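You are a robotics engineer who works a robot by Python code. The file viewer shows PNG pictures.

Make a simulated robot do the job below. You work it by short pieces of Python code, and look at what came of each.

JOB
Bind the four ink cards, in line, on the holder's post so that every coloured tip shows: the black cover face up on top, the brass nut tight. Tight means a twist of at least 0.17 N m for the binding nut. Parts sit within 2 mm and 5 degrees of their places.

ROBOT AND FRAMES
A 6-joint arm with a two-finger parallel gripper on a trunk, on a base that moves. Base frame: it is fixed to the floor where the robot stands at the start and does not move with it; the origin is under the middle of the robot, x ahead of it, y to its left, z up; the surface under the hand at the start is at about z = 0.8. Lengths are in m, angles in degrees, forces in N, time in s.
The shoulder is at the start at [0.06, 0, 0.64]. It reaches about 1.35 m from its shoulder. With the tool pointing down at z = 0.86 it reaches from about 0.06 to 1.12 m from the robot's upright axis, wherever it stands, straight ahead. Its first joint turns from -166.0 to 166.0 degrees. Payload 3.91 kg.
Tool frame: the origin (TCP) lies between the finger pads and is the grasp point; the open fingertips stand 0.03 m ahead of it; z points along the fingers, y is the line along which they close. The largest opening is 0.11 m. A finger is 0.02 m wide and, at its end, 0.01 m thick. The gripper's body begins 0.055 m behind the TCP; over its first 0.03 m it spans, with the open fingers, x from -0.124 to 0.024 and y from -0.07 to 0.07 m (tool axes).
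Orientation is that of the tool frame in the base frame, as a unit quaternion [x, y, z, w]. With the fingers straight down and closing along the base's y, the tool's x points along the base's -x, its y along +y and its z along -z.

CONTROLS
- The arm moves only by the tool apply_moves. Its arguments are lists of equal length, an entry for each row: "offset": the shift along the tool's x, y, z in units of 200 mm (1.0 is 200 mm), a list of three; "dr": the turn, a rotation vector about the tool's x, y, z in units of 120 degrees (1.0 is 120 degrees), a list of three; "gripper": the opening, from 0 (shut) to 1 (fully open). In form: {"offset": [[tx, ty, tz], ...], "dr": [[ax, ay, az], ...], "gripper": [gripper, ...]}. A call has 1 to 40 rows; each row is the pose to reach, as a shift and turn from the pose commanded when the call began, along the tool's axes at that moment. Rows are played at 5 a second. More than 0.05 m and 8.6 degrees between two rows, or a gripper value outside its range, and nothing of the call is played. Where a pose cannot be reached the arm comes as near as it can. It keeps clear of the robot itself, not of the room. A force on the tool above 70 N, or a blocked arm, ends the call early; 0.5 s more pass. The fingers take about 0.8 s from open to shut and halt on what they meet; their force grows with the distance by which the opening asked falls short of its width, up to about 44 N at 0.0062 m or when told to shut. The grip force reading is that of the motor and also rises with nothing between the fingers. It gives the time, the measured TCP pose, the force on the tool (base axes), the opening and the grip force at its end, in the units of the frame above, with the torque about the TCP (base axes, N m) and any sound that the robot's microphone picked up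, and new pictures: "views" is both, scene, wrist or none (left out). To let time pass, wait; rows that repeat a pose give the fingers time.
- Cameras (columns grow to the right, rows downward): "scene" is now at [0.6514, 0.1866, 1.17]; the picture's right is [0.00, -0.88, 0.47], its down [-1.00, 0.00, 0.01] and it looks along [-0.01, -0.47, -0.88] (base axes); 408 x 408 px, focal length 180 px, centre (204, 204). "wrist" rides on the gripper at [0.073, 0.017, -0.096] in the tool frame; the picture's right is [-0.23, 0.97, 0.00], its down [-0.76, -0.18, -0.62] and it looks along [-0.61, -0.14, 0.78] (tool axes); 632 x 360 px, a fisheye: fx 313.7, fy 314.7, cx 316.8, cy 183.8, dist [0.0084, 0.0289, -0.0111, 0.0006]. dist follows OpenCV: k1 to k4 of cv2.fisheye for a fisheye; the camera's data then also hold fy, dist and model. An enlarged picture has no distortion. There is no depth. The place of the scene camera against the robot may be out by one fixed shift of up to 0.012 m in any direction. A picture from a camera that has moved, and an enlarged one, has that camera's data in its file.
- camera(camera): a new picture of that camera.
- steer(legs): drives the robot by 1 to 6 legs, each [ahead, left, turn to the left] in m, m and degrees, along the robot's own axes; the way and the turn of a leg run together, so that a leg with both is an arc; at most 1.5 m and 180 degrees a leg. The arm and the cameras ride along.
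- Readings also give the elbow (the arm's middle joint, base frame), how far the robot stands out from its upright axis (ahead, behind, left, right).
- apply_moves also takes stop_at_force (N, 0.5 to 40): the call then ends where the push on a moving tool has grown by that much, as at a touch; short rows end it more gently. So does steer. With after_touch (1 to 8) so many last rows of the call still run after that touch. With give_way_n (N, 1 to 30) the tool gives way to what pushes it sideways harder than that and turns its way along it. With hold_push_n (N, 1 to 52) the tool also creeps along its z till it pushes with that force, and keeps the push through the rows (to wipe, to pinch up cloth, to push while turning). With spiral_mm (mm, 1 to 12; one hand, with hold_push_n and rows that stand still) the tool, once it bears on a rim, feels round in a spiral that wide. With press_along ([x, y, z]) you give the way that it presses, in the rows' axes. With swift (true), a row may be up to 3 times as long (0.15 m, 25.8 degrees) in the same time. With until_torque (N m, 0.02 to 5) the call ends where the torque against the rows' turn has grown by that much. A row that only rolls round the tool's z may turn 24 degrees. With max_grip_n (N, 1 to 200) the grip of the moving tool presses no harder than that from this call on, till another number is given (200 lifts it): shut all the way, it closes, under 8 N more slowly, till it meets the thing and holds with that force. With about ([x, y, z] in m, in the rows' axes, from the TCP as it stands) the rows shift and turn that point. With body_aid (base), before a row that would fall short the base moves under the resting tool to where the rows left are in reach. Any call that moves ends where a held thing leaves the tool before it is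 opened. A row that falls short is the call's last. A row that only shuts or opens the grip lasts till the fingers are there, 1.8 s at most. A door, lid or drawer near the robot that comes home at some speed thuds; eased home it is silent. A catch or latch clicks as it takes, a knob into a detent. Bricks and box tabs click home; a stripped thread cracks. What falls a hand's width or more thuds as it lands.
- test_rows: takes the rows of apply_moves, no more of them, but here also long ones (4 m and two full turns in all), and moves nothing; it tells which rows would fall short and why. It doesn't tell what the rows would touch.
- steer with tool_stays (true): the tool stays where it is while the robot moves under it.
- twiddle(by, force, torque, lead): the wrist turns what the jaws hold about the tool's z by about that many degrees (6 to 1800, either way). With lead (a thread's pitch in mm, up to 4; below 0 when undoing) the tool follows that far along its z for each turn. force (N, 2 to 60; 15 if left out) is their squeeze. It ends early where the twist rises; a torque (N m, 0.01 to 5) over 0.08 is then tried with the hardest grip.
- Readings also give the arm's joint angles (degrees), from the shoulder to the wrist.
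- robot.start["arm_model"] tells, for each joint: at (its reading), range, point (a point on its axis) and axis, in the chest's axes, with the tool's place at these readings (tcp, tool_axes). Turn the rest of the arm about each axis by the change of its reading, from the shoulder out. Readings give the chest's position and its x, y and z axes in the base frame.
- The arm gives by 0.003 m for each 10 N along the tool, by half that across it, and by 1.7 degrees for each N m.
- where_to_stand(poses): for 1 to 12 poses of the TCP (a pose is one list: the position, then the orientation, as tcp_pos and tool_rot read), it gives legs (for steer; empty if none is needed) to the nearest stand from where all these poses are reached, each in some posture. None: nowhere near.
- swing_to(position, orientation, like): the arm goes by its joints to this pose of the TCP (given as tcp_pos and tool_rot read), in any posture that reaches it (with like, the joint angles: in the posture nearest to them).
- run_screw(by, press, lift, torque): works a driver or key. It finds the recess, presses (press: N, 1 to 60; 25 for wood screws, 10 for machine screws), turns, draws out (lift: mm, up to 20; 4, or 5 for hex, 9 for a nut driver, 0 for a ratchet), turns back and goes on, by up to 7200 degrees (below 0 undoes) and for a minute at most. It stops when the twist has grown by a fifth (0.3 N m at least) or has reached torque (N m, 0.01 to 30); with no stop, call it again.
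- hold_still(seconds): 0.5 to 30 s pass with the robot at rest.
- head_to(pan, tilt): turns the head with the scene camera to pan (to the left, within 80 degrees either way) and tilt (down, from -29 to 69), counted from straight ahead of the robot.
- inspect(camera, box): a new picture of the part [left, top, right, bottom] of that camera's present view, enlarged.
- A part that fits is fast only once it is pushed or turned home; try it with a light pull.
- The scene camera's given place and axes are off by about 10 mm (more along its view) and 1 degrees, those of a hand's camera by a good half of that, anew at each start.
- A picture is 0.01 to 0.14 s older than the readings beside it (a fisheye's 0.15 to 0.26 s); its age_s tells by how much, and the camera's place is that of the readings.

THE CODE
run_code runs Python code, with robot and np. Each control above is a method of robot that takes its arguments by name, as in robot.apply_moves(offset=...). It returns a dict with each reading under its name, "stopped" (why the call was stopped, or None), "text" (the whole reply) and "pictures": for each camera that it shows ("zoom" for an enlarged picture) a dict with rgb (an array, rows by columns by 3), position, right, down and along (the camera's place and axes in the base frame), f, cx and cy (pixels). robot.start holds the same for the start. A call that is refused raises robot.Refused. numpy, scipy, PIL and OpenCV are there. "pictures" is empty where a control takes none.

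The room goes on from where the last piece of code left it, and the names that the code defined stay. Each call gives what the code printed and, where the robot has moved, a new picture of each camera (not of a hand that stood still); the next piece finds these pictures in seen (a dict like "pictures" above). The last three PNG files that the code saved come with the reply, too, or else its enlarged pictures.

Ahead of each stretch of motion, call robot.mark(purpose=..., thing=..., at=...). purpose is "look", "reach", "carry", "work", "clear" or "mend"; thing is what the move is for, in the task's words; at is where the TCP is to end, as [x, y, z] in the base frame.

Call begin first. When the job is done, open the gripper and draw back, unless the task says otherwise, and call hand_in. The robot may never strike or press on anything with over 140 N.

Request:
begin()

```text
The code runs in /workdir/runs/start0.
time: 0.0
tcp_pos: [0.542, 0.242, 1.1427]
tool_rot: [0.0, 1.0, 0.001, 0.0]
contact_force: [0.0, 0.8, 0.4]
ft_torque: [0.0, -0.01, 0.02]
gripper_width: 0.1101
finger_force: 0.2
joint angles: [-26.7, -4.5, 0.0, 87.2, 0.0, 97.2, 26.7]
elbow: [0.0602, -0.0016, 1.2331]
robot x, y, heading: [0.003, 0.0007, -0.1]
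stands out: [0.668, 0.305, 0.312, 0.305]
chest position: [0.0617, 0.0013, 0.6402]
chest axes: [[1.0, 0.0, -0.0024], [0.0, 1.0, -0.0007], [0.0024, 0.0007, 1.0]]
head pan, tilt: [-28.2, 0.5]
at 0 s; pictures: scene, wrist
```

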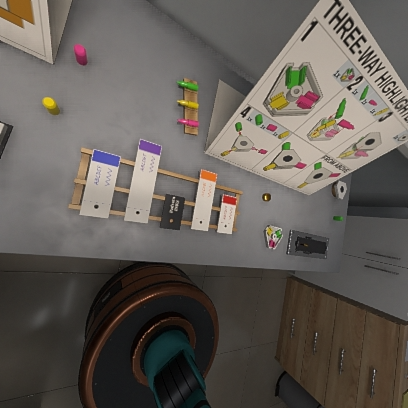

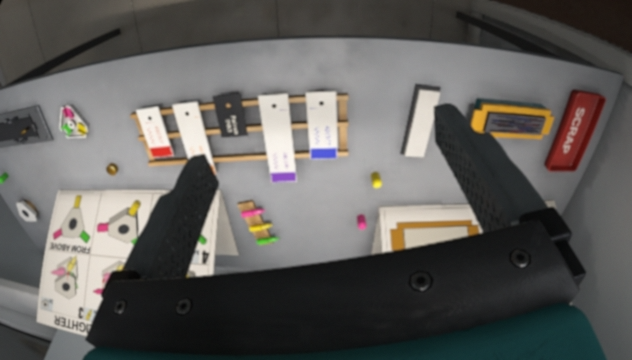

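```python
print(robot.start.keys())
for k,v in robot.start.items():
    if k!='pictures': print(k, v)
for k,p in robot.start['pictures'].items():
    print(k,{a:b for a,b in p.items() if a!='rgb'}, p['rgb'].shape)
from PIL import Image
r=robot.inspect(camera='scene',box=[60,110,260,260])
print(r['text'])
r=robot.inspect(camera='scene',box=[250,175,350,275])
r=robot.inspect(camera='wrist',box=[0,70,200,200])
```

```text
dict_keys(['stopped', 'text', 'time', 'tcp_pos', 'tool_rot', 'contact_force', 'ft_torque', 'gripper_width', 'finger_force', 'joint angles', 'elbow', 'robot x, y, heading', 'stands out', 'chest position', 'chest axes', 'head pan, tilt', 'pictures', 'arm_model'])
stopped None
text time: 0.0
tcp_pos: [0.542, 0.242, 1.1427]
tool_rot: [0.0, 1.0, 0.001, 0.0]
contact_force: [0.0, 0.8, 0.4]
ft_torque: [0.0, -0.01, 0.02]
gripper_width: 0.1101
finger_force: 0.2
joint angles: [-26.7, -4.5, 0.0, 87.2, 0.0, 97.2, 26.7]
elbow: [0.0602, -0.0016, 1.2331]
robot x, y, heading: [0.003, 0.0007, -0.1]
stands out: [0.668, 0.305, 0.312, 0.305]
chest position: [0.0617, 0.0013, 0.6402]
chest axes: [[1.0, 0.0, -0.0024], [0.0, 1.0, -0.0007], [0.0024, 0.0007, 1.0]]
head pan, tilt: [-28.2, 0.5]
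time 0.0
tcp_pos [0.542, 0.242, 1.1427]
tool_rot [0.0, 1.0, 0.001, 0.0]
contact_force [0.0, 0.8, 0.4]
ft_torque [0.0, -0.01, 0.02]
gripper_width 0.1101
finger_force 0.2
joint angles [-26.7, -4.5, 0.0, 87.2, 0.0, 97.2, 26.7]
elbow [0.0602, -0.0016, 1.2331]
robot x, y, heading [0.003, 0.0007, -0.1]
stands out [0.668, 0.305, 0.312, 0.305]
chest position [0.0617, 0.0013, 0.6402]
chest axes [[1.0, 0.0, -0.0024], [0.0, 1.0, -0.0007], [0.0024, 0.0007, 1.0]]
head pan, tilt [-28.2, 0.5]
arm_model {'at': [-26.69, -4.5, 0.0, 87.16, 0.04, 97.21, 26.7], 'range': [[-164.0, 164.0], [-84.0, 118.0], [0.0, 0.0], [2.0, 147.0], [-164.0, 164.0], [-115.0, 115.0], [-172.0, 172.0]], 'point': [[-0.0012, -0.0004, -0.1493], [-0.0016, -0.0005, 0.0007], [-0.0145, -0.0069, 0.1779], [-0.0034, -0.0011, 0.5953], [0.1463, 0.0742, 0.6639], [0.4759, 0.2399, 0.7125], [0.4762, 0.2401, 0.6425]], 'axis': [[0.0024, 0.0007, -1.0], [-0.4492, 0.8934, -0.0004], [0.0, 0.0, 0.0], [-0.4492, 0.8934, -0.0004], [0.8858, 0.4455, 0.1304], [-0.4493, 0.8934, 0.0002], [0.0044, 0.0025, -1.0]], 'slides': [False, False, False, False, False, False, False], 'tcp': [0.4768, 0.2404, 0.5075], 'tool_axes': [[-1.0, 0.0001, -0.0044], [0.0001, 1.0, 0.0025], [0.0044, 0.0025, -1.0]]}
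scene {'position': array([0.6514, 0.1866, 1.17  ]), 'right': array([ 2.000e-04, -8.814e-01,  4.724e-01]), 'down': array([-1.    ,  0.0038,  0.0075]), 'along': array([-0.0085, -0.4724, -0.8814]), 'f': 180.4, 'cx': 204.0, 'cy': 204.0, 'age_s': 0.044} (408, 408, 3)
wrist {'position': array([0.4701, 0.258 , 1.2404]), 'right': array([ 2.263e-01,  9.740e-01, -2.000e-04]), 'down': array([ 0.7619, -0.1769,  0.6231]), 'along': array([ 0.6068, -0.1412, -0.7822]), 'f': 313.7, 'cx': 316.8, 'cy': 183.8, 'fy': 314.7, 'dist': array([ 0.0084,  0.0289, -0.0111,  0.0006]), 'model': 'fisheye', 'age_s': 0.191} (360, 632, 3)
2.04 times; it has an f, cx and cy of its own
at 0 s; pictures: 002_zoom.png, 003_zoom.png, 004_zoom.png
```

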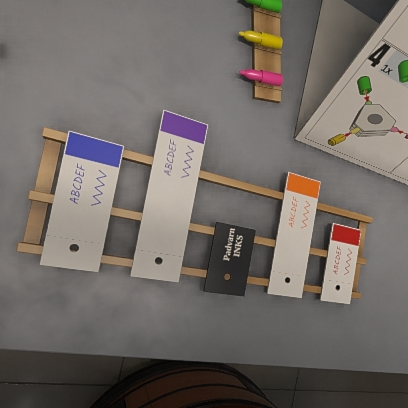

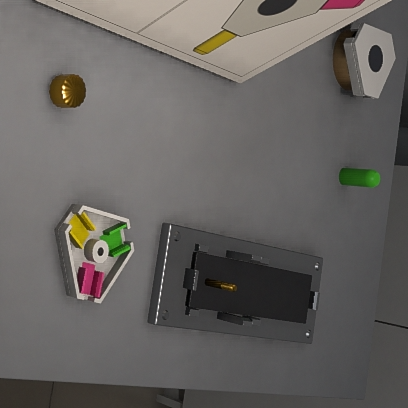

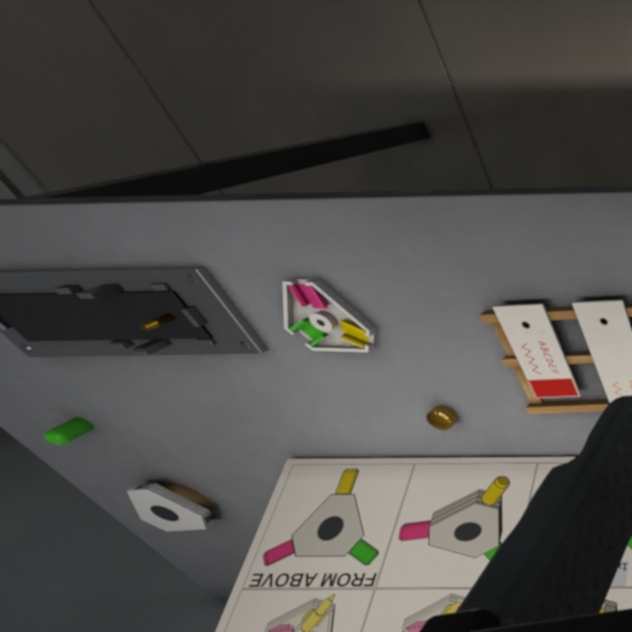

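```python
from PIL import Image
import cv2
def zoom(cam,box,name=None,scale=2):
    r=robot.inspect(camera=cam,box=box)
    p=r['pictures']['zoom']
    if name:
        im=Image.fromarray(p['rgb']); im=im.resize((im.width*scale,im.height*scale),Image.LANCZOS); im.save(name)
    return p
zh=zoom('scene',[275,208,343,276],'a.png')
zn=zoom('scene',[234,165,302,233],'b.png')
zw=zoom('wrist',[360,60,632,270],'c.png',1)
print({a:b for a,b in zh.items() if a!='rgb'})
```

```text
{'position': array([0.6514, 0.1866, 1.17  ]), 'right': array([ 2.000e-04, -8.814e-01,  4.724e-01]), 'down': array([-1.    ,  0.0038,  0.0075]), 'along': array([-0.0085, -0.4724, -0.8814]), 'f': 1082.7, 'cx': -426.0, 'cy': -24.0, 'age_s': 0.044}
at 0 s; pictures: a.png, b.png, c.png
```

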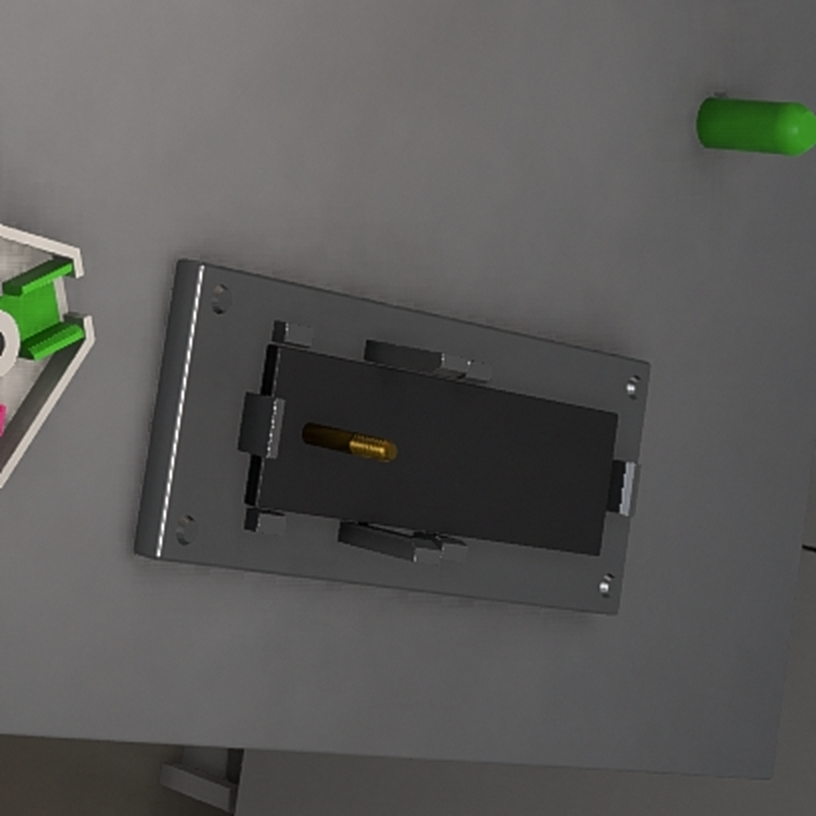

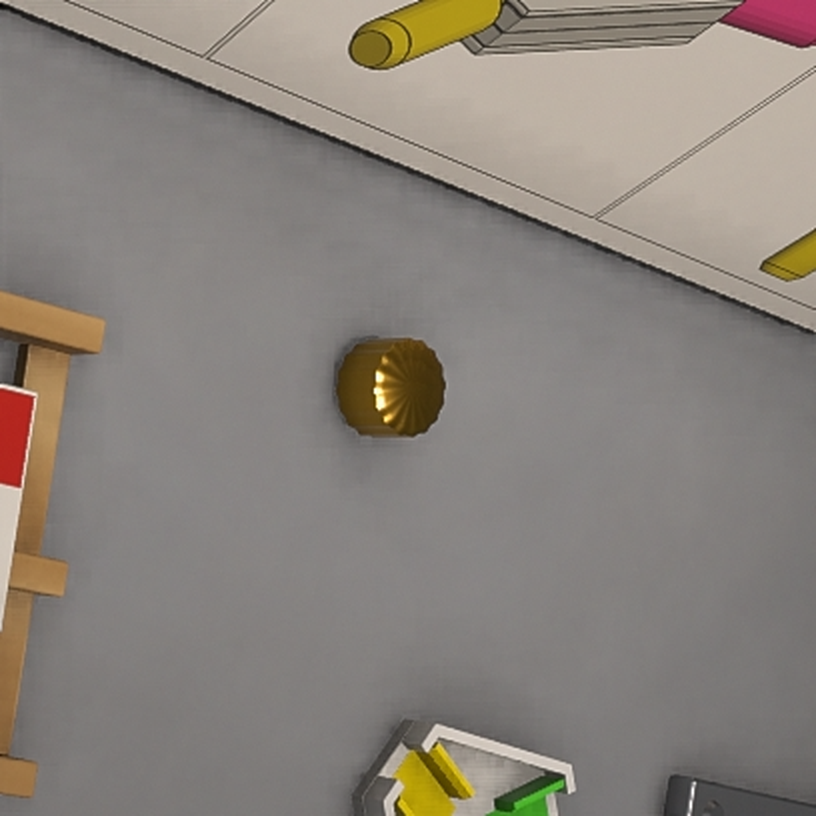

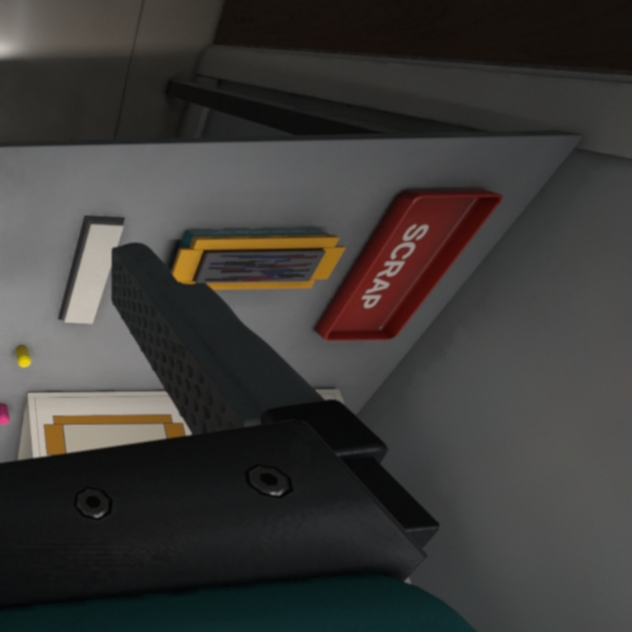

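```python
z1=zoom('scene',[60,130,160,230],'a.png')
z2=zoom('scene',[110,130,210,230],'b.png')
z3=zoom('scene',[175,165,250,240],'c.png')
```

```text
at 0 s; pictures: a.png, b.png, c.png
```

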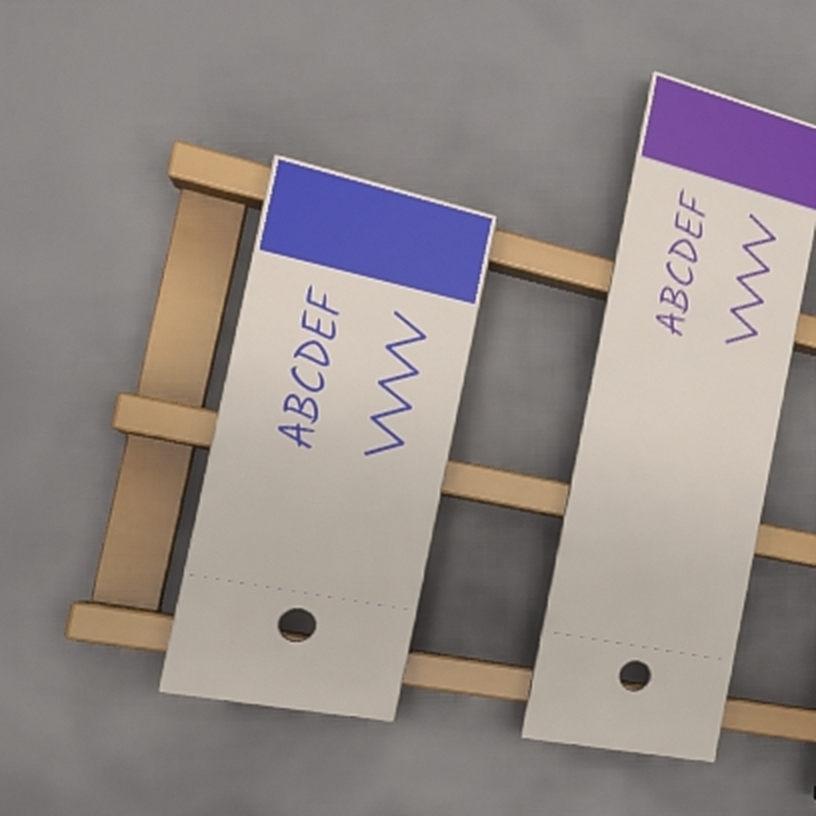

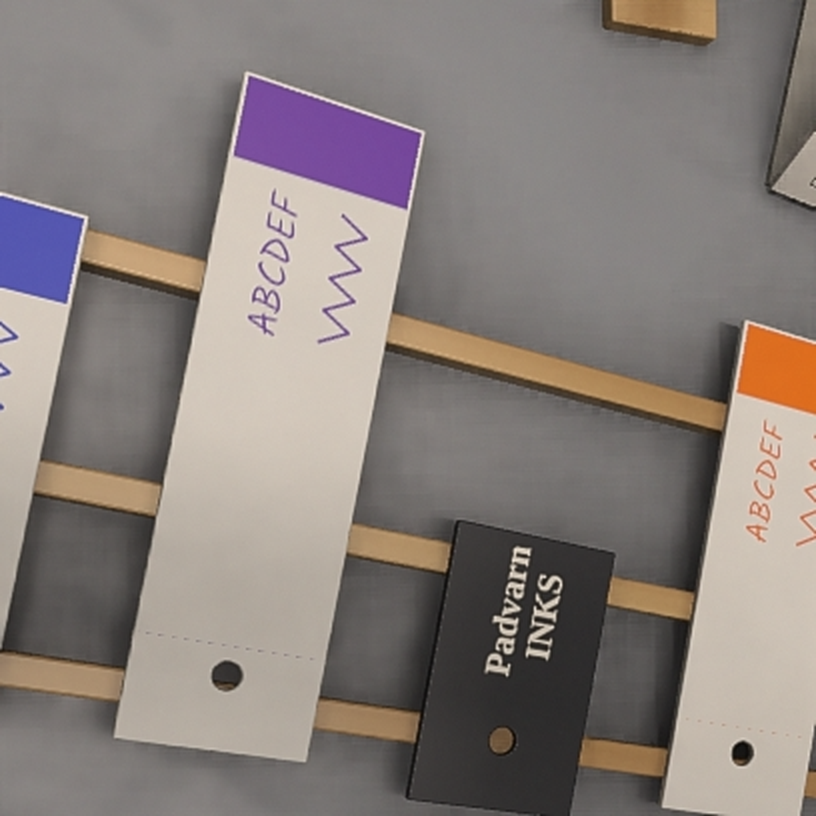

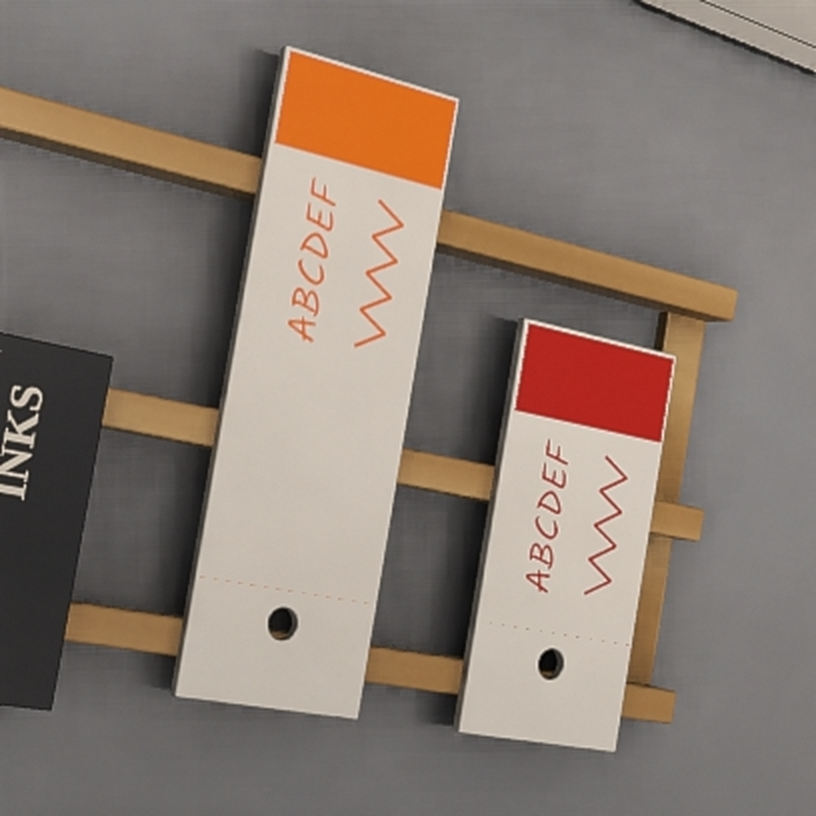

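```python
from scipy.spatial.transform import Rotation as Rot
def ray(p,u,v):
    if p.get('model')=='fisheye':
        K=np.array([[p['f'],0,p['cx']],[0,p['fy'],p['cy']],[0,0,1]])
        x,y=cv2.fisheye.undistortPoints(np.array([[[u,v]]],float),K,np.array(p['dist']))[0,0]
    else:
        x=(u-p['cx'])/p['f']; y=(v-p['cy'])/p.get('fy',p['f'])
    d=x*np.array(p['right'])+y*np.array(p['down'])+np.array(p['along'])
    return np.array(p['position']),d/np.linalg.norm(d)
def onz(p,u,v,z):
    o,d=ray(p,u,v); return o+d*(z-o[2])/d[2]
def tri(rays):
    A=np.zeros((3,3));b=np.zeros(3)
    for o,d in rays:
        M=np.eye(3)-np.outer(d,d);A+=M;b+=M@o
    x=np.linalg.solve(A,b)
    return x,[float(np.linalg.norm(np.cross(x-o,d))) for o,d in rays]
def proj(p,X):
    X=np.atleast_2d(X)-np.array(p['position'])
    c=np.stack([X@p['right'],X@p['down'],X@p['along']],1)
    if p.get('model')=='fisheye':
        K=np.array([[p['f'],0,p['cx']],[0,p['fy'],p['cy']],[0,0,1]])
        return cv2.fisheye.projectPoints(c[None],np.zeros(3),np.zeros(3),K,np.array(p['dist']))[0][0]
    return np.stack([p['cx']+p['f']*c[:,0]/c[:,2],p['cy']+p.get('fy',p['f'])*c[:,1]/c[:,2]],1)
w1=zoom('wrist',[245,80,355,190],'a.png',1)
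w2=zoom('wrist',[125,70,255,200],'b.png',1)
w3=zoom('wrist',[0,80,125,190],'c.png',1)
for w in (w1,w2,w3): print({a:b for a,b in w.items() if a!='rgb'},w['rgb'].shape)
```

```text
{'position': array([0.4701, 0.258 , 1.2404]), 'right': array([ 2.263e-01,  9.740e-01, -2.000e-04]), 'down': array([ 0.7619, -0.1769,  0.6231]), 'along': array([ 0.6068, -0.1412, -0.7822]), 'f': 1716.7, 'cx': 414.0, 'cy': 597.3, 'age_s': 0.191} (632, 632, 3)
{'position': array([0.4701, 0.258 , 1.2404]), 'right': array([ 2.263e-01,  9.740e-01, -2.000e-04]), 'down': array([ 0.7619, -0.1769,  0.6231]), 'along': array([ 0.6068, -0.1412, -0.7822]), 'f': 1191.7, 'cx': 869.8, 'cy': 538.1, 'age_s': 0.191} (632, 632, 3)
{'position': array([0.4701, 0.258 , 1.2404]), 'right': array([ 2.263e-01,  9.740e-01, -2.000e-04]), 'down': array([ 0.7619, -0.1769,  0.6231]), 'along': array([ 0.6068, -0.1412, -0.7822]), 'f': 705.5, 'cx': 1122.3, 'cy': 488.7, 'age_s': 0.191} (632, 632, 3)
at 0 s; pictures: a.png, b.png, c.png
```

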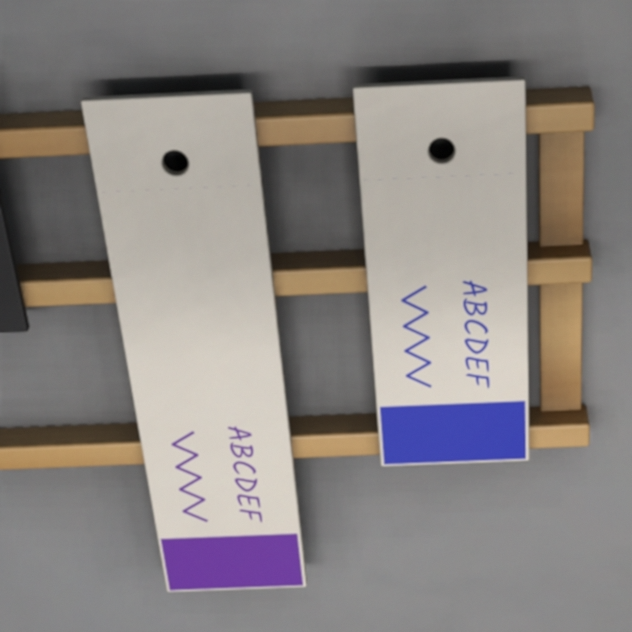

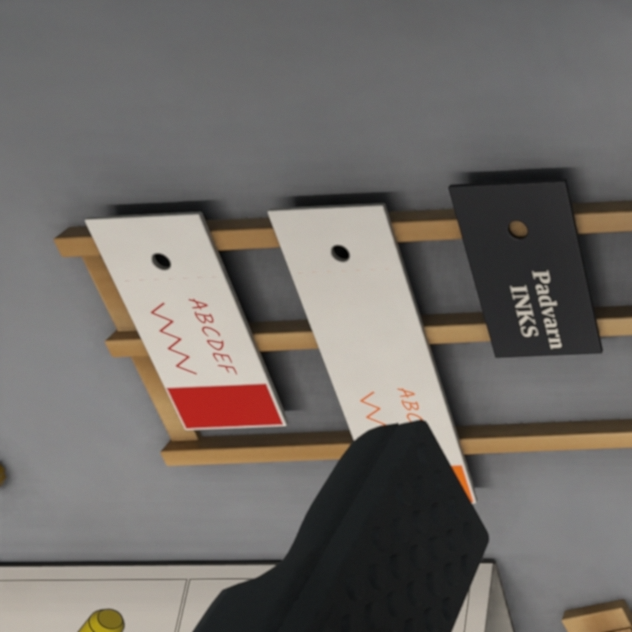

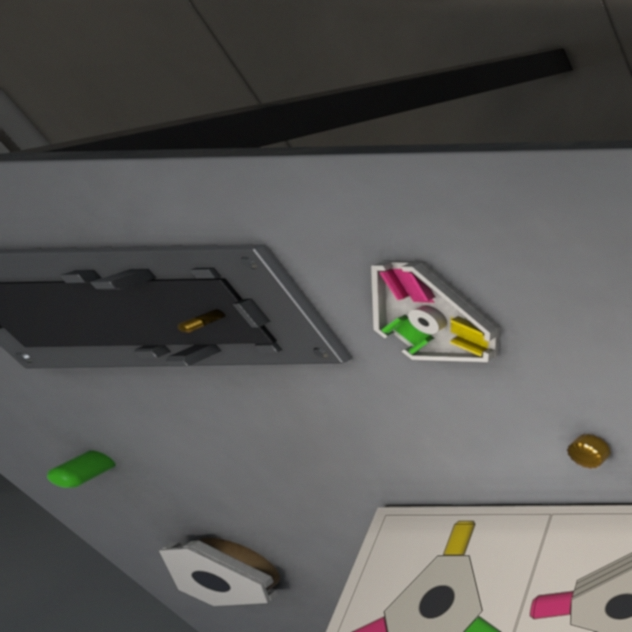

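```python
np.set_printoptions(precision=4,suppress=True,linewidth=160)
P={
'blue_hole':[(z1,297,625,2),(w1,441.5,150.5,1)],
'blue_nl':[(z1,160,691,2),(w1,524.5,80,1)],
'blue_nr':[(z1,394,721,2),(w1,353.5,88,1)],
'blue_fl':[(z1,275,155,2),(w1,528,460,1)],
'blue_fr':[(z1,496,215,2),(w1,382,466,1)],
'pur_hole':[(z2,227,676,2),(w1,175,162.5,1)],
'pur_nl':[(z2,114.5,737,2),(w1,251,93,1)],
'pur_nr':[(z2,306.5,762,2),(w1,82,101,1)],
'pur_fl':[(z2,246,71,2),(w1,305.5,587,1)],
'pur_fr':[(z2,425,130,2),(w1,168,592,1)],
'blk_hole':[(z2,502,741,2),(w2,518,229,1)],
'blk_fl':[(z2,457,520,2),(w2,602,352,1)],
'blk_fr':[(z2,615,553,2),(w2,496,357,1)],
'or_hole':[(z3,283,623,2),(w2,340.5,253,1)],
'or_nl':[(z3,176,696,2),(w2,384,205,1)],
'or_nr':[(z3,357,719,2),(w2,268,211,1)],
'red_hole':[(z3,551,664,2),(w2,161.5,261,1)],
'red_nl':[(z3,459,731,2),(w2,199,213,1)],
'red_nr':[(z3,615,751,2),(w2,85,220,1)],
'red_fl':[(z3,526,319,2),(w2,286,426,1)],
'red_fr':[(z3,676,355,2),(w2,186,430,1)],
'post_top':[(zh,390,451,2),(w3,183,327,1)],
'post_bot':[(zh,308,432,2),(w3,221,315,1)],
'hold_a':[(zh,205,264,2),(w3,336,361,1)],
'hold_b':[(zh,158,558,2),(w3,253,248,1)],
'nut':[(zn,410,387,2),(w3,586,453,1)],
}
for k,v in P.items():
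    x,e=tri([ray(p,u/s,w/s) for p,u,w,s in v])
    print(k,x,np.round(e,4), [onz(p,u/s,w/s,0.82)[:2] for p,u,w,s in v])
```

```text
blue_hole [0.6476 0.2128 0.8265] [0.0108 0.0108] [array([0.6445, 0.2026]), array([0.6536, 0.2226])]
blue_nl [0.6351 0.2364 0.823 ] [0.0113 0.0113] [array([0.6317, 0.2259]), array([0.6399, 0.2471])]
blue_nr [0.6273 0.1952 0.826 ] [0.0104 0.0104] [array([0.6241, 0.1852]), array([0.6322, 0.2045])]
blue_fl [0.7404 0.2165 0.8329] [0.0117 0.0117] [array([0.7398, 0.2061]), array([0.7535, 0.2265])]
blue_fr [0.7313 0.1768 0.8379] [0.0108 0.0108] [array([0.7326, 0.1653]), array([0.7458, 0.1841])]
pur_hole [0.635  0.1478 0.8313] [0.0092 0.0092] [array([0.6323, 0.1371]), array([0.6411, 0.1542])]
pur_nl [0.6227 0.1706 0.8277] [0.0098 0.0098] [array([0.6196, 0.1604]), array([0.6275, 0.1789])]
pur_nr [0.615  0.1305 0.8303] [0.0087 0.0087] [array([0.6119, 0.1198]), array([0.6198, 0.1364])]
pur_fl [0.762  0.147  0.8476] [0.0103 0.0103] [array([0.769 , 0.1327]), array([0.7846, 0.1501])]
pur_fr [0.7529 0.1098 0.852 ] [0.0091 0.0091] [array([0.7617, 0.0919]), array([0.7768, 0.1078])]
blk_hole [0.6174 0.085  0.8334] [0.0074 0.0074] [array([0.6145, 0.073 ]), array([0.6226, 0.0875])]
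blk_fl [0.669  0.098  0.8392] [0.008 0.008] [array([0.6687, 0.0842]), array([0.679 , 0.0991])]
blk_fr [0.6615 0.0593 0.8415] [0.007 0.007] [array([0.6612, 0.0431]), array([0.6715, 0.0567])]
or_hole [0.6111 0.0209 0.8361] [0.0055 0.0055] [array([0.6082, 0.0064]), array([0.6164, 0.018 ])]
or_nl [0.5985 0.0429 0.8335] [0.0064 0.0064] [array([0.5952, 0.0299]), array([0.6027, 0.0431])]
or_nr [0.5911 0.0031 0.8343] [0.005 0.005] [array([ 0.5876, -0.0106]), array([0.5951, 0.0002])]
red_hole [ 0.5991 -0.0425  0.8367] [0.0038 0.0038] [array([ 0.5959, -0.0588]), array([ 0.604 , -0.0499])]
red_nl [ 0.5866 -0.0216  0.8333] [0.0045 0.0045] [array([ 0.5833, -0.0353]), array([ 0.59  , -0.0251])]
red_nr [ 0.5794 -0.0609  0.8345] [0.0033 0.0033] [array([ 0.5757, -0.0759]), array([ 0.5829, -0.068 ])]
red_fl [ 0.669 -0.028  0.848] [0.0042 0.0042] [array([ 0.6704, -0.0522]), array([ 0.6823, -0.0429])]
red_fr [ 0.6624 -0.0671  0.8469] [0.0032 0.0032] [array([ 0.6632, -0.0927]), array([ 0.6746, -0.0849])]
post_top [ 0.5252 -0.3309  0.8491] [0.0013 0.0013] [array([ 0.5141, -0.3752]), array([ 0.5296, -0.3773])]
post_bot [ 0.5267 -0.3263  0.8313] [0.0015 0.0015] [array([ 0.5229, -0.3405]), array([ 0.5286, -0.3452])]
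hold_a [ 0.5703 -0.2943  0.8252] [0.0013 0.0013] [array([ 0.5693, -0.2993]), array([ 0.5719, -0.3033])]
hold_b [ 0.4987 -0.2812  0.8213] [0.0004 0.0004] [array([ 0.4983, -0.2821]), array([ 0.4989, -0.2835])]
nut [ 0.6646 -0.1713  0.8426] [0.0018 0.0018] [array([ 0.6656, -0.1988]), array([ 0.6748, -0.1929])]
at 0 s; pictures: none, as the robot has not moved
```

```python
import time
S0=robot.start
W0=S0['pictures']['wrist']; C0=S0['pictures']['scene']
R0=Rot.from_quat(S0['tool_rot']).as_matrix(); T0=np.array(S0['tcp_pos'])
t=time.time()
f1=zoom('wrist',[140,140,250,250])
f2=zoom('wrist',[410,90,520,200])
print(time.time()-t)
def draw(p,pts,name,scale=1,col=(255,0,0)):
    im=cv2.resize(p['rgb'],None,fx=scale,fy=scale,interpolation=cv2.INTER_CUBIC).copy()
    for u,v in proj(p,np.array(pts)):
        cv2.drawMarker(im,(int(round(u*scale)),int(round(v*scale))),col,cv2.MARKER_CROSS,9,1)
    if name: Image.fromarray(im).save(name)
    return im
def gam(im,g=0.5): return (255*(im/255.)**g).astype(np.uint8)
pts=[T0+R0@np.array([x,y,z]) for x in(-.01,.01) for y in(-.055,.055,-.065,.065) for z in (0.03,)]+[T0+R0@np.array([x,y,0]) for x in(-.01,.01) for y in(-.055,.055)]
Image.fromarray(gam(draw(f1,pts,None))).save('a.png');Image.fromarray(gam(draw(f2,pts,None))).save('b.png')
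e=zoom('scene',[190,0,408,218],'c.png')
```

```text
2.095092296600342
at 0 s; pictures: a.png, b.png, c.png
```

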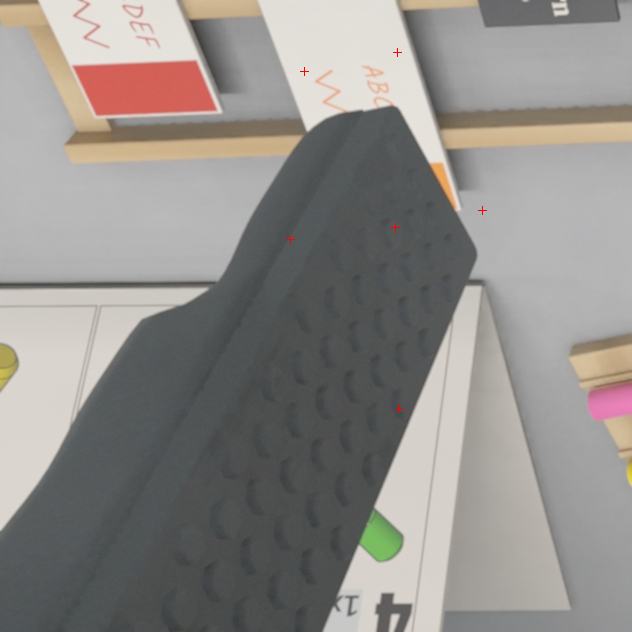

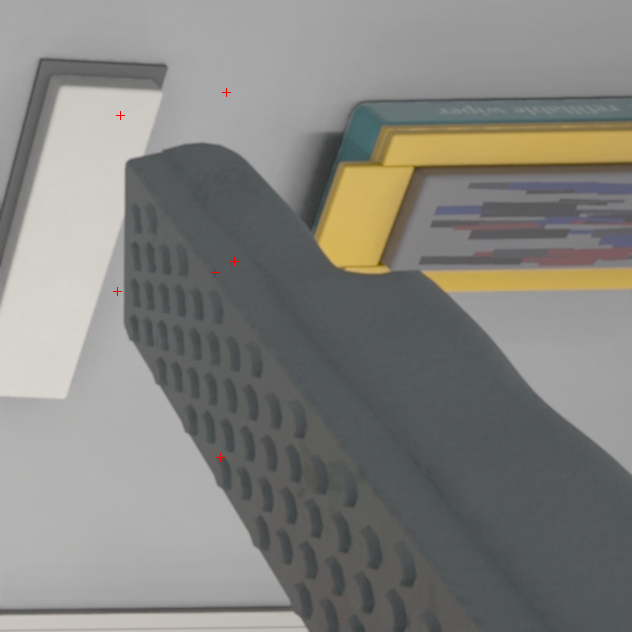

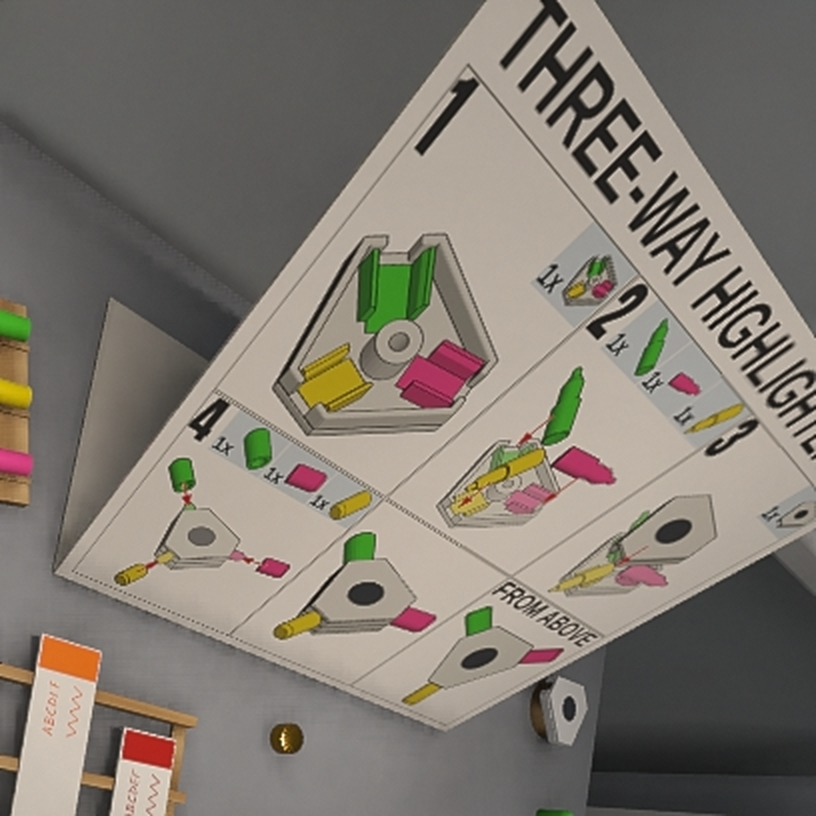

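```python
ew=zoom('wrist',[20,170,240,360],'a.png',1)
print(onz(e,55/2,572/2,0.80),onz(e,447/2,731/2,0.8),onz(e,111/2,298/2,.8))
print(onz(f1,484,285,.8), onz(w3,379,508,.8), onz(f1,571,609,.8))
```

```text
[ 0.7669 -0.0135  0.8   ] [ 0.6758 -0.4166  0.8   ] [ 0.9493 -0.0547  0.8   ]
[ 0.7856 -0.0005  0.8   ] [ 0.6942 -0.4169  0.8   ] [ 0.976  -0.0427  0.8   ]
at 0 s; pictures: a.png
```

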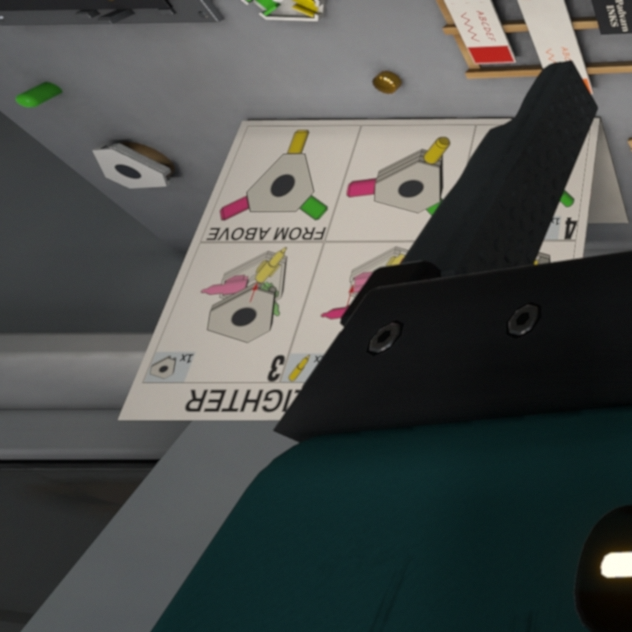

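```python
a=onz(f1,484,285,.8); b=onz(w3,379,508,.8); n=(a-b)/np.linalg.norm(a-b)
o,d=ray(ew,119,420); X=o+d*((b-o)@n)/(d@n); print('easel top',X, X-b)
zb=0.812
pb=onz(zh,308/2,432/2,zb)
c=[onz(zh,u/2,v/2,zb) for u,v in [(279,346),(258,506),(600,556),(618,413)]]
ax=(c[2]-c[1]+c[3]-c[0]); ax/=np.linalg.norm(ax); ay=np.cross([0,0,1],ax)
print(pb,np.degrees(np.arctan2(ax[1],ax[0])))
def st(X): return np.round(np.array([(X-pb)@ax,(X-pb)@ay,X[2]-.8])*1000,1)
for x in c: print(st(x))
for nm,u,v in [('g1a',275,322),('g1a',273,341),('g2a',367,340),('g2a',364,360),('g1b',247,509),('g1b',245,530),('g2b',340,521),('g2b',338,541),('end',246,392),('end',238,453),('far',612,459),('far',606,512)]:
    print(nm,st(onz(zh,u/2,v/2,0.808)))
o,d=ray(zh,392/2,451/2)
for z in (.83,.835,.84,.845): print(st(onz(zh,392/2,451/2,z)),st(onz(zh,441/2,353/2,z)),st(onz(zh,466/2,357/2,z)),st(onz(zh,492/2,364/2,z)))
im=Image.fromarray(gam(zh['rgb'],0.55)[140:300,105:335]).resize((230*5,160*5),Image.BICUBIC); im.save('a.png')
w4=zoom('wrist',[0,95,60,150]); Image.fromarray(gam(w4['rgb'],.6)).save('b.png')
```

```text
easel top [ 0.8403 -0.449   1.065 ] [ 0.1461 -0.0321  0.265 ]
[ 0.52   -0.3525  0.812 ] -102.23919111809025
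[-17.   20.7  12. ]
[-16.4 -21.   12. ]
[144.7 -21.2  12. ]
[144.8  20.9  12. ]
g1a [-14.   26.7   8. ]
g1a [-13.8  21.7   8. ]
g2a [26.3 27.   8. ]
g2a [26.2 21.6  8. ]
g1b [-14.8 -22.5   8. ]
g1b [-14.4 -28.    8. ]
g2b [ 25.2 -22.2   8. ]
g2b [ 25.6 -27.6   8. ]
end [-21.9   7.3   8. ]
end [-21.6  -8.6   8. ]
far [152.5   7.2   8. ]
far [152.8  -8.5   8. ]
[ 7.7 -0.4 30. ] [23.2 26.9 30. ] [34.5 27.2 30. ] [46.6 26.8 30. ]
[-0.5 -0.2 35. ] [14.7 26.7 35. ] [25.8 27.  35. ] [37.7 26.6 35. ]
[-8.8 -0.  40. ] [ 6.2 26.5 40. ] [17.1 26.8 40. ] [28.9 26.4 40. ]
[-17.1   0.2  45. ] [-2.3 26.3 45. ] [ 8.5 26.6 45. ] [20.  26.2 45. ]
at 0 s; pictures: a.png, b.png
```

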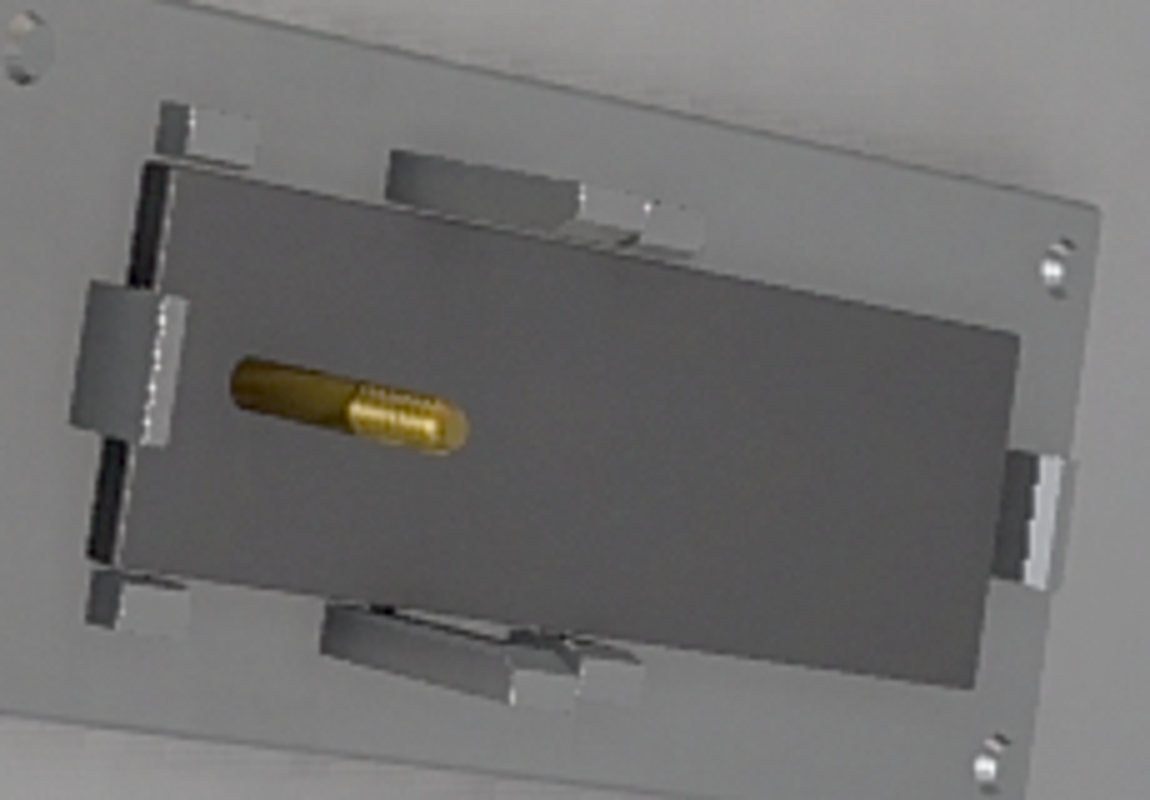

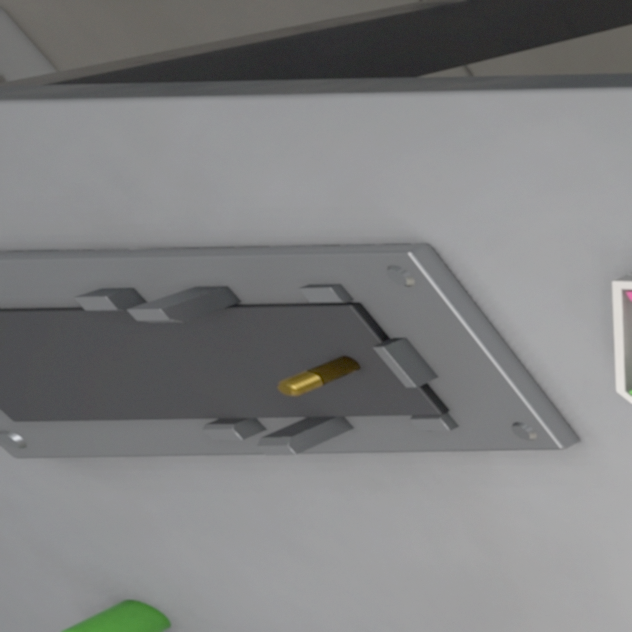

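```python
from scipy.interpolate import PchipInterpolator
RD=np.diag([-1.,1,-1])
def Ryaw(psi): return Rot.from_euler('z',psi,degrees=True).as_matrix()@RD
cmd={'p':T0.copy(),'R':R0.copy(),'g':1.0}
LOG=[]
def yaw_of(R): return np.degrees(np.arctan2(-R[1,0],-R[0,0]))
def show(r):
    R=Rot.from_quat(r['tool_rot']).as_matrix()
    print('t',r['time'],'tcp',r['tcp_pos'],'yaw %.2f'%yaw_of(R),'z',R[:,2],'F',r['contact_force'],'T',r['ft_torque'],'w',r['gripper_width'],'gf',r['finger_force'],'stop',r['stopped'])
def rows_of(poses):
    off=[(cmd['R'].T@(p-cmd['p'])/0.2).tolist() for p,R,g in poses]
    dr=[(Rot.from_matrix(cmd['R'].T@R).as_rotvec(degrees=True)/120).tolist() for p,R,g in poses]
    return dict(offset=off,dr=dr,gripper=[float(np.clip(g,0,1)) for p,R,g in poses])
def play(poses,**kw):
    global last
    r=robot.apply_moves(**rows_of(poses),**kw)
    if r['stopped'] is None:
        cmd['p']=np.array(poses[-1][0]);cmd['R']=poses[-1][1]
    else:
        cmd['p']=np.array(r['tcp_pos']);cmd['R']=Rot.from_quat(r['tool_rot']).as_matrix(); print(r['text'])
    cmd['g']=poses[-1][2]
    last=r;LOG.append({k:v for k,v in r.items() if k!='pictures'});show(r);return r
def path(wps,v=0.04,w=7.5,acc=0.014,v0=None,v1=None):
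    # wps: (x,y,z,yaw,grip); smooth curve through them, eased at both ends
    A=np.array([[*cmd['p'],yaw_of(cmd['R']),cmd['g']]]+[list(x) for x in wps],float)
    while A[0,3]-A[1,3]>180: A[0,3]-=360
    while A[0,3]-A[1,3]<-180: A[0,3]+=360
    m=lambda D:np.maximum(np.linalg.norm(D[:,:3],axis=1),np.abs(D[:,3])*v/w)
    u=np.r_[0,np.cumsum(np.maximum(m(np.diff(A,axis=0)),1e-5))]
    D=PchipInterpolator(u,A)(np.linspace(0,u[-1],2000))
    s=np.r_[0,np.cumsum(m(np.diff(D,axis=0))+1e-9)]
    sm=(s[1:]+s[:-1])/2
    sp=np.minimum(v,np.minimum(np.sqrt(2*(v0 or acc)*sm),np.sqrt(2*(v1 or acc)*(s[-1]-sm))))
    t=np.r_[0,np.cumsum(np.diff(s)/sp)]
    n=int(np.ceil(t[-1]))
    out=[]
    for k in range(1,n+1):
        q=[np.interp(k*t[-1]/n,t,D[:,j]) for j in range(5)]
        out.append((np.array(q[:3]),Ryaw(q[3]),q[4]))
    return out
ps=path([(0.688,0.139,0.92,-11,0.056/0.11)])
print(len(ps)); print(robot.test_rows(**rows_of(ps))['text'])
robot.mark(purpose='reach',thing='purple ink card',at=[0.688,0.139,0.85])
r=play(ps,views='both')
print(r['text'])
for k,p in r['pictures'].items(): print(k,{a:b for a,b in p.items() if a!='rgb'})
```

```text
10
every row is in reach
t 3.4 tcp [0.6863, 0.1395, 0.9235] yaw -11.14 z [-0.0022 -0.0018 -1.    ] F [0.0, -0.5, 0.0] T [0.01, 0.03, 0.0] w 0.0572 gf 0.1 stop None
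time: 3.4
tcp_pos: [0.6863, 0.1395, 0.9235]
tool_rot: [0.097, 0.995, -0.001, -0.001]
contact_force: [0.0, -0.5, 0.0]
ft_torque: [0.01, 0.03, 0.0]
gripper_width: 0.0572
finger_force: 0.1
joint angles: [-12.6, 5.0, 0.0, 99.8, -0.1, 75.1, 23.6]
elbow: [0.1555, 0.0194, 1.2298]
joints allow a turn about the tool's z of: [140.0, -190.0]
robot x, y, heading: [0.003, 0.0007, -0.1]
stands out: [0.812, 0.305, 0.305, 0.305]
chest position: [0.0622, 0.0011, 0.6402]
chest axes: [[1.0, 0.0, -0.0033], [0.0, 1.0, -0.0005], [0.0033, 0.0005, 1.0]]
head pan, tilt: [-28.2, 0.5]
scene {'position': array([0.7829, 0.0638, 0.9501]), 'right': array([-0.1676, -0.8634,  0.4759]), 'down': array([-0.9807,  0.1951,  0.0085]), 'along': array([-0.1002, -0.4653, -0.8794]), 'f': 180.4, 'cx': 204.0, 'cy': 204.0, 'age_s': 0.029}
wrist {'position': array([0.6204, 0.1685, 1.0189]), 'right': array([ 0.4081,  0.913 , -0.0037]), 'down': array([ 0.7149, -0.317 ,  0.6233]), 'along': array([ 0.5678, -0.257 , -0.782 ]), 'f': 313.7, 'cx': 316.8, 'cy': 183.8, 'fy': 314.7, 'dist': array([ 0.0084,  0.0289, -0.0111,  0.0006]), 'model': 'fisheye', 'age_s': 0.209}
at 3 s; pictures: scene, wrist
```

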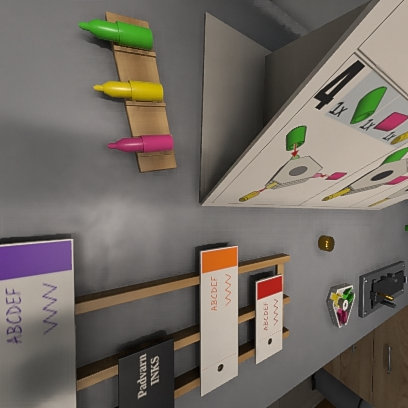

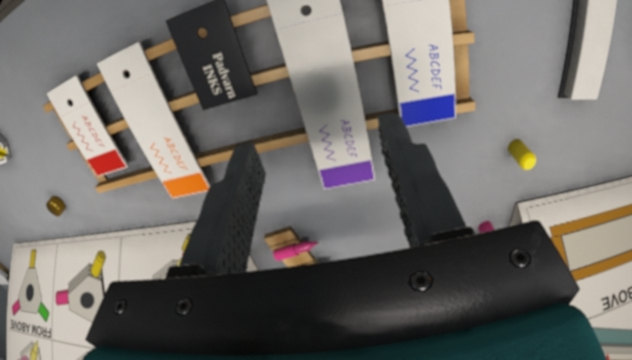

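```python
r=robot.camera(camera='wrist'); print(r['text']); print({a:b for a,b in r['pictures']['wrist'].items() if a!='rgb'})
print({a:b for a,b in seen['scene'].items() if a!='rgb'})
W1=r['pictures']['wrist'];C1=seen['scene']
v1a=zoom('wrist',[230,0,420,190],'a.png',1)
v1b=zoom('wrist',[30,30,220,220],'b.png',1)
v1c=zoom('wrist',[150,0,270,120],'c.png',1)
```

```text
taken
{'position': array([0.6204, 0.1685, 1.0189]), 'right': array([ 0.4081,  0.913 , -0.0037]), 'down': array([ 0.7149, -0.317 ,  0.6233]), 'along': array([ 0.5678, -0.257 , -0.782 ]), 'f': 313.7, 'cx': 316.8, 'cy': 183.8, 'fy': 314.7, 'dist': array([ 0.0084,  0.0289, -0.0111,  0.0006]), 'model': 'fisheye', 'age_s': 0.209}
{'position': array([0.7829, 0.0638, 0.9501]), 'right': array([-0.1676, -0.8634,  0.4759]), 'down': array([-0.9807,  0.1951,  0.0085]), 'along': array([-0.1002, -0.4653, -0.8794]), 'f': 180.4, 'cx': 204.0, 'cy': 204.0, 'age_s': 0.029}
at 3 s; pictures: a.png, b.png, c.png
```

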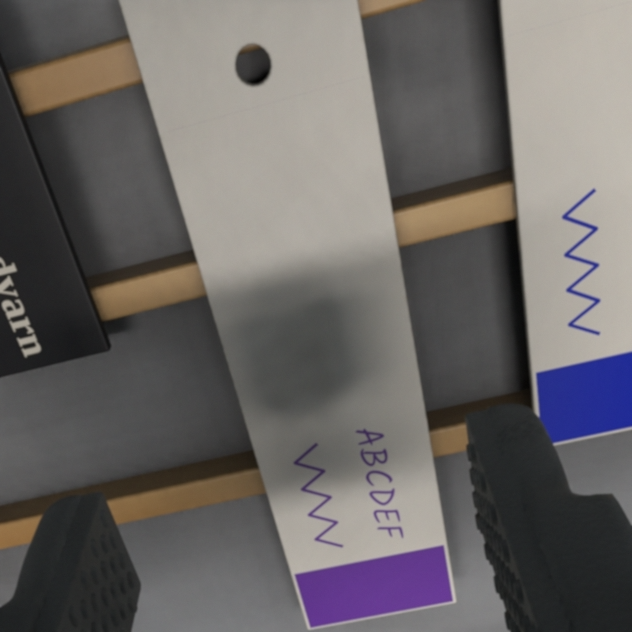

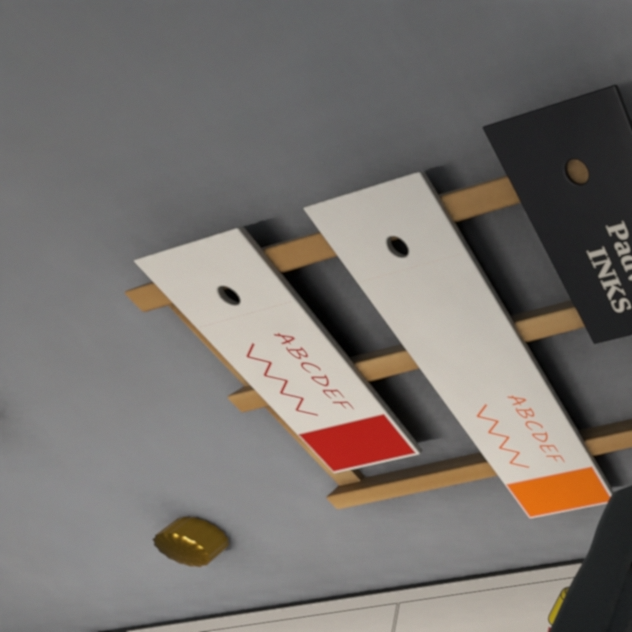

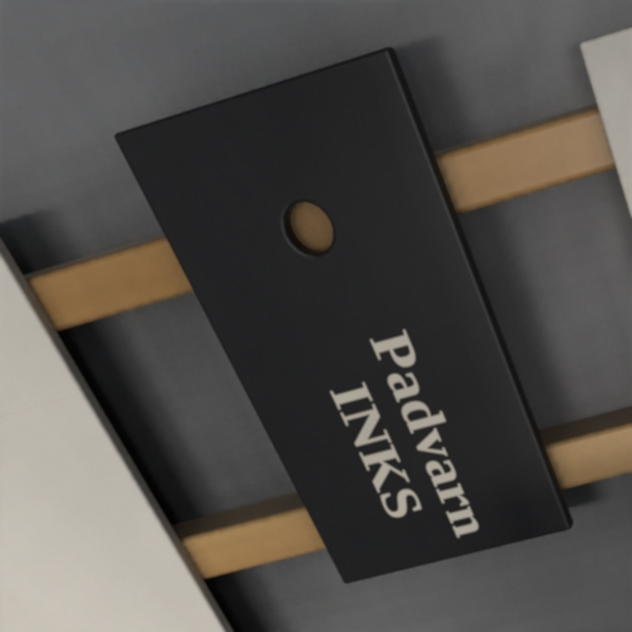

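```python
r=robot.hold_still(seconds=0.5); show(r)
r=robot.camera(camera='wrist'); print({a:b for a,b in r['pictures']['wrist'].items() if a!='rgb'})
v1a2=zoom('wrist',[230,0,420,190])
g=lambda p:cv2.cvtColor(p['rgb'],cv2.COLOR_RGB2GRAY).astype(np.float32)
print(cv2.phaseCorrelate(g(v1a)[:400],g(v1a2)[:400]))
```

```text
t 3.9 tcp [0.6864, 0.1395, 0.9233] yaw -11.14 z [-0.0022 -0.0018 -1.    ] F [0.3, 0.2, 0.2] T [0.01, 0.01, 0.01] w 0.0572 gf 0.1 stop None
{'position': array([0.6206, 0.1685, 1.0188]), 'right': array([ 0.408 ,  0.913 , -0.0039]), 'down': array([ 0.7151, -0.3169,  0.6231]), 'along': array([ 0.5675, -0.2569, -0.7822]), 'f': 313.7, 'cx': 316.8, 'cy': 183.8, 'fy': 314.7, 'dist': array([ 0.0084,  0.0289, -0.0111,  0.0006]), 'model': 'fisheye', 'age_s': 0.217}
((0.7872906570866007, 4.102848936885948), 0.8499030847549438)
at 4 s; pictures: scene, wrist, 028_zoom.png
```

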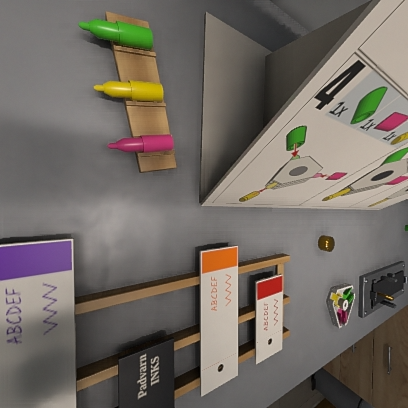

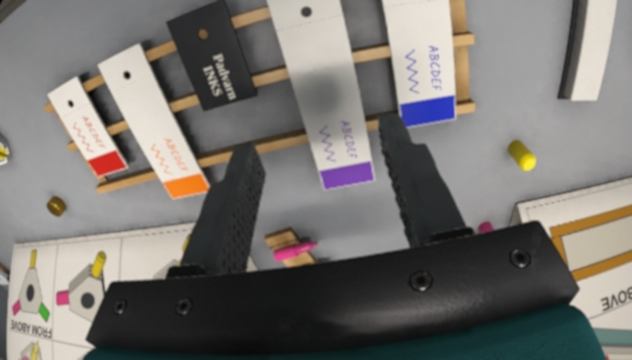

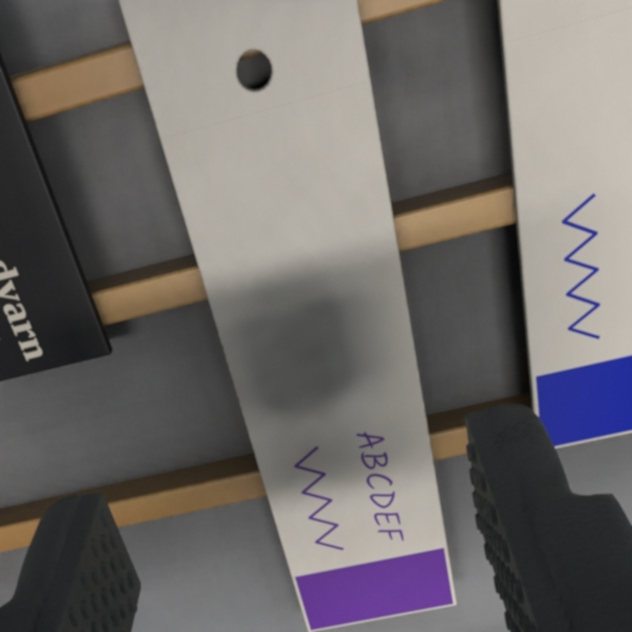

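```python
S1=dict(r); S1=robot.camera(camera='wrist'); W1=S1['pictures']['wrist']; C1=seen['scene']
v1a=v1a2
v1b=zoom('wrist',[30,30,220,220])
v1c=zoom('wrist',[150,0,270,120])
v1d=zoom('wrist',[360,0,500,140])
c1a=zoom('scene',[160,235,330,405],'a.png')
c1b=zoom('scene',[0,220,188,408])
f3=zoom('wrist',[190,130,290,230]); f4=zoom('wrist',[350,100,450,200])
Image.fromarray(gam(f3['rgb'],.45)).save('b.png');Image.fromarray(gam(f4['rgb'],.45)).save('c.png')
```

```text
at 4 s; pictures: a.png, b.png, c.png
```

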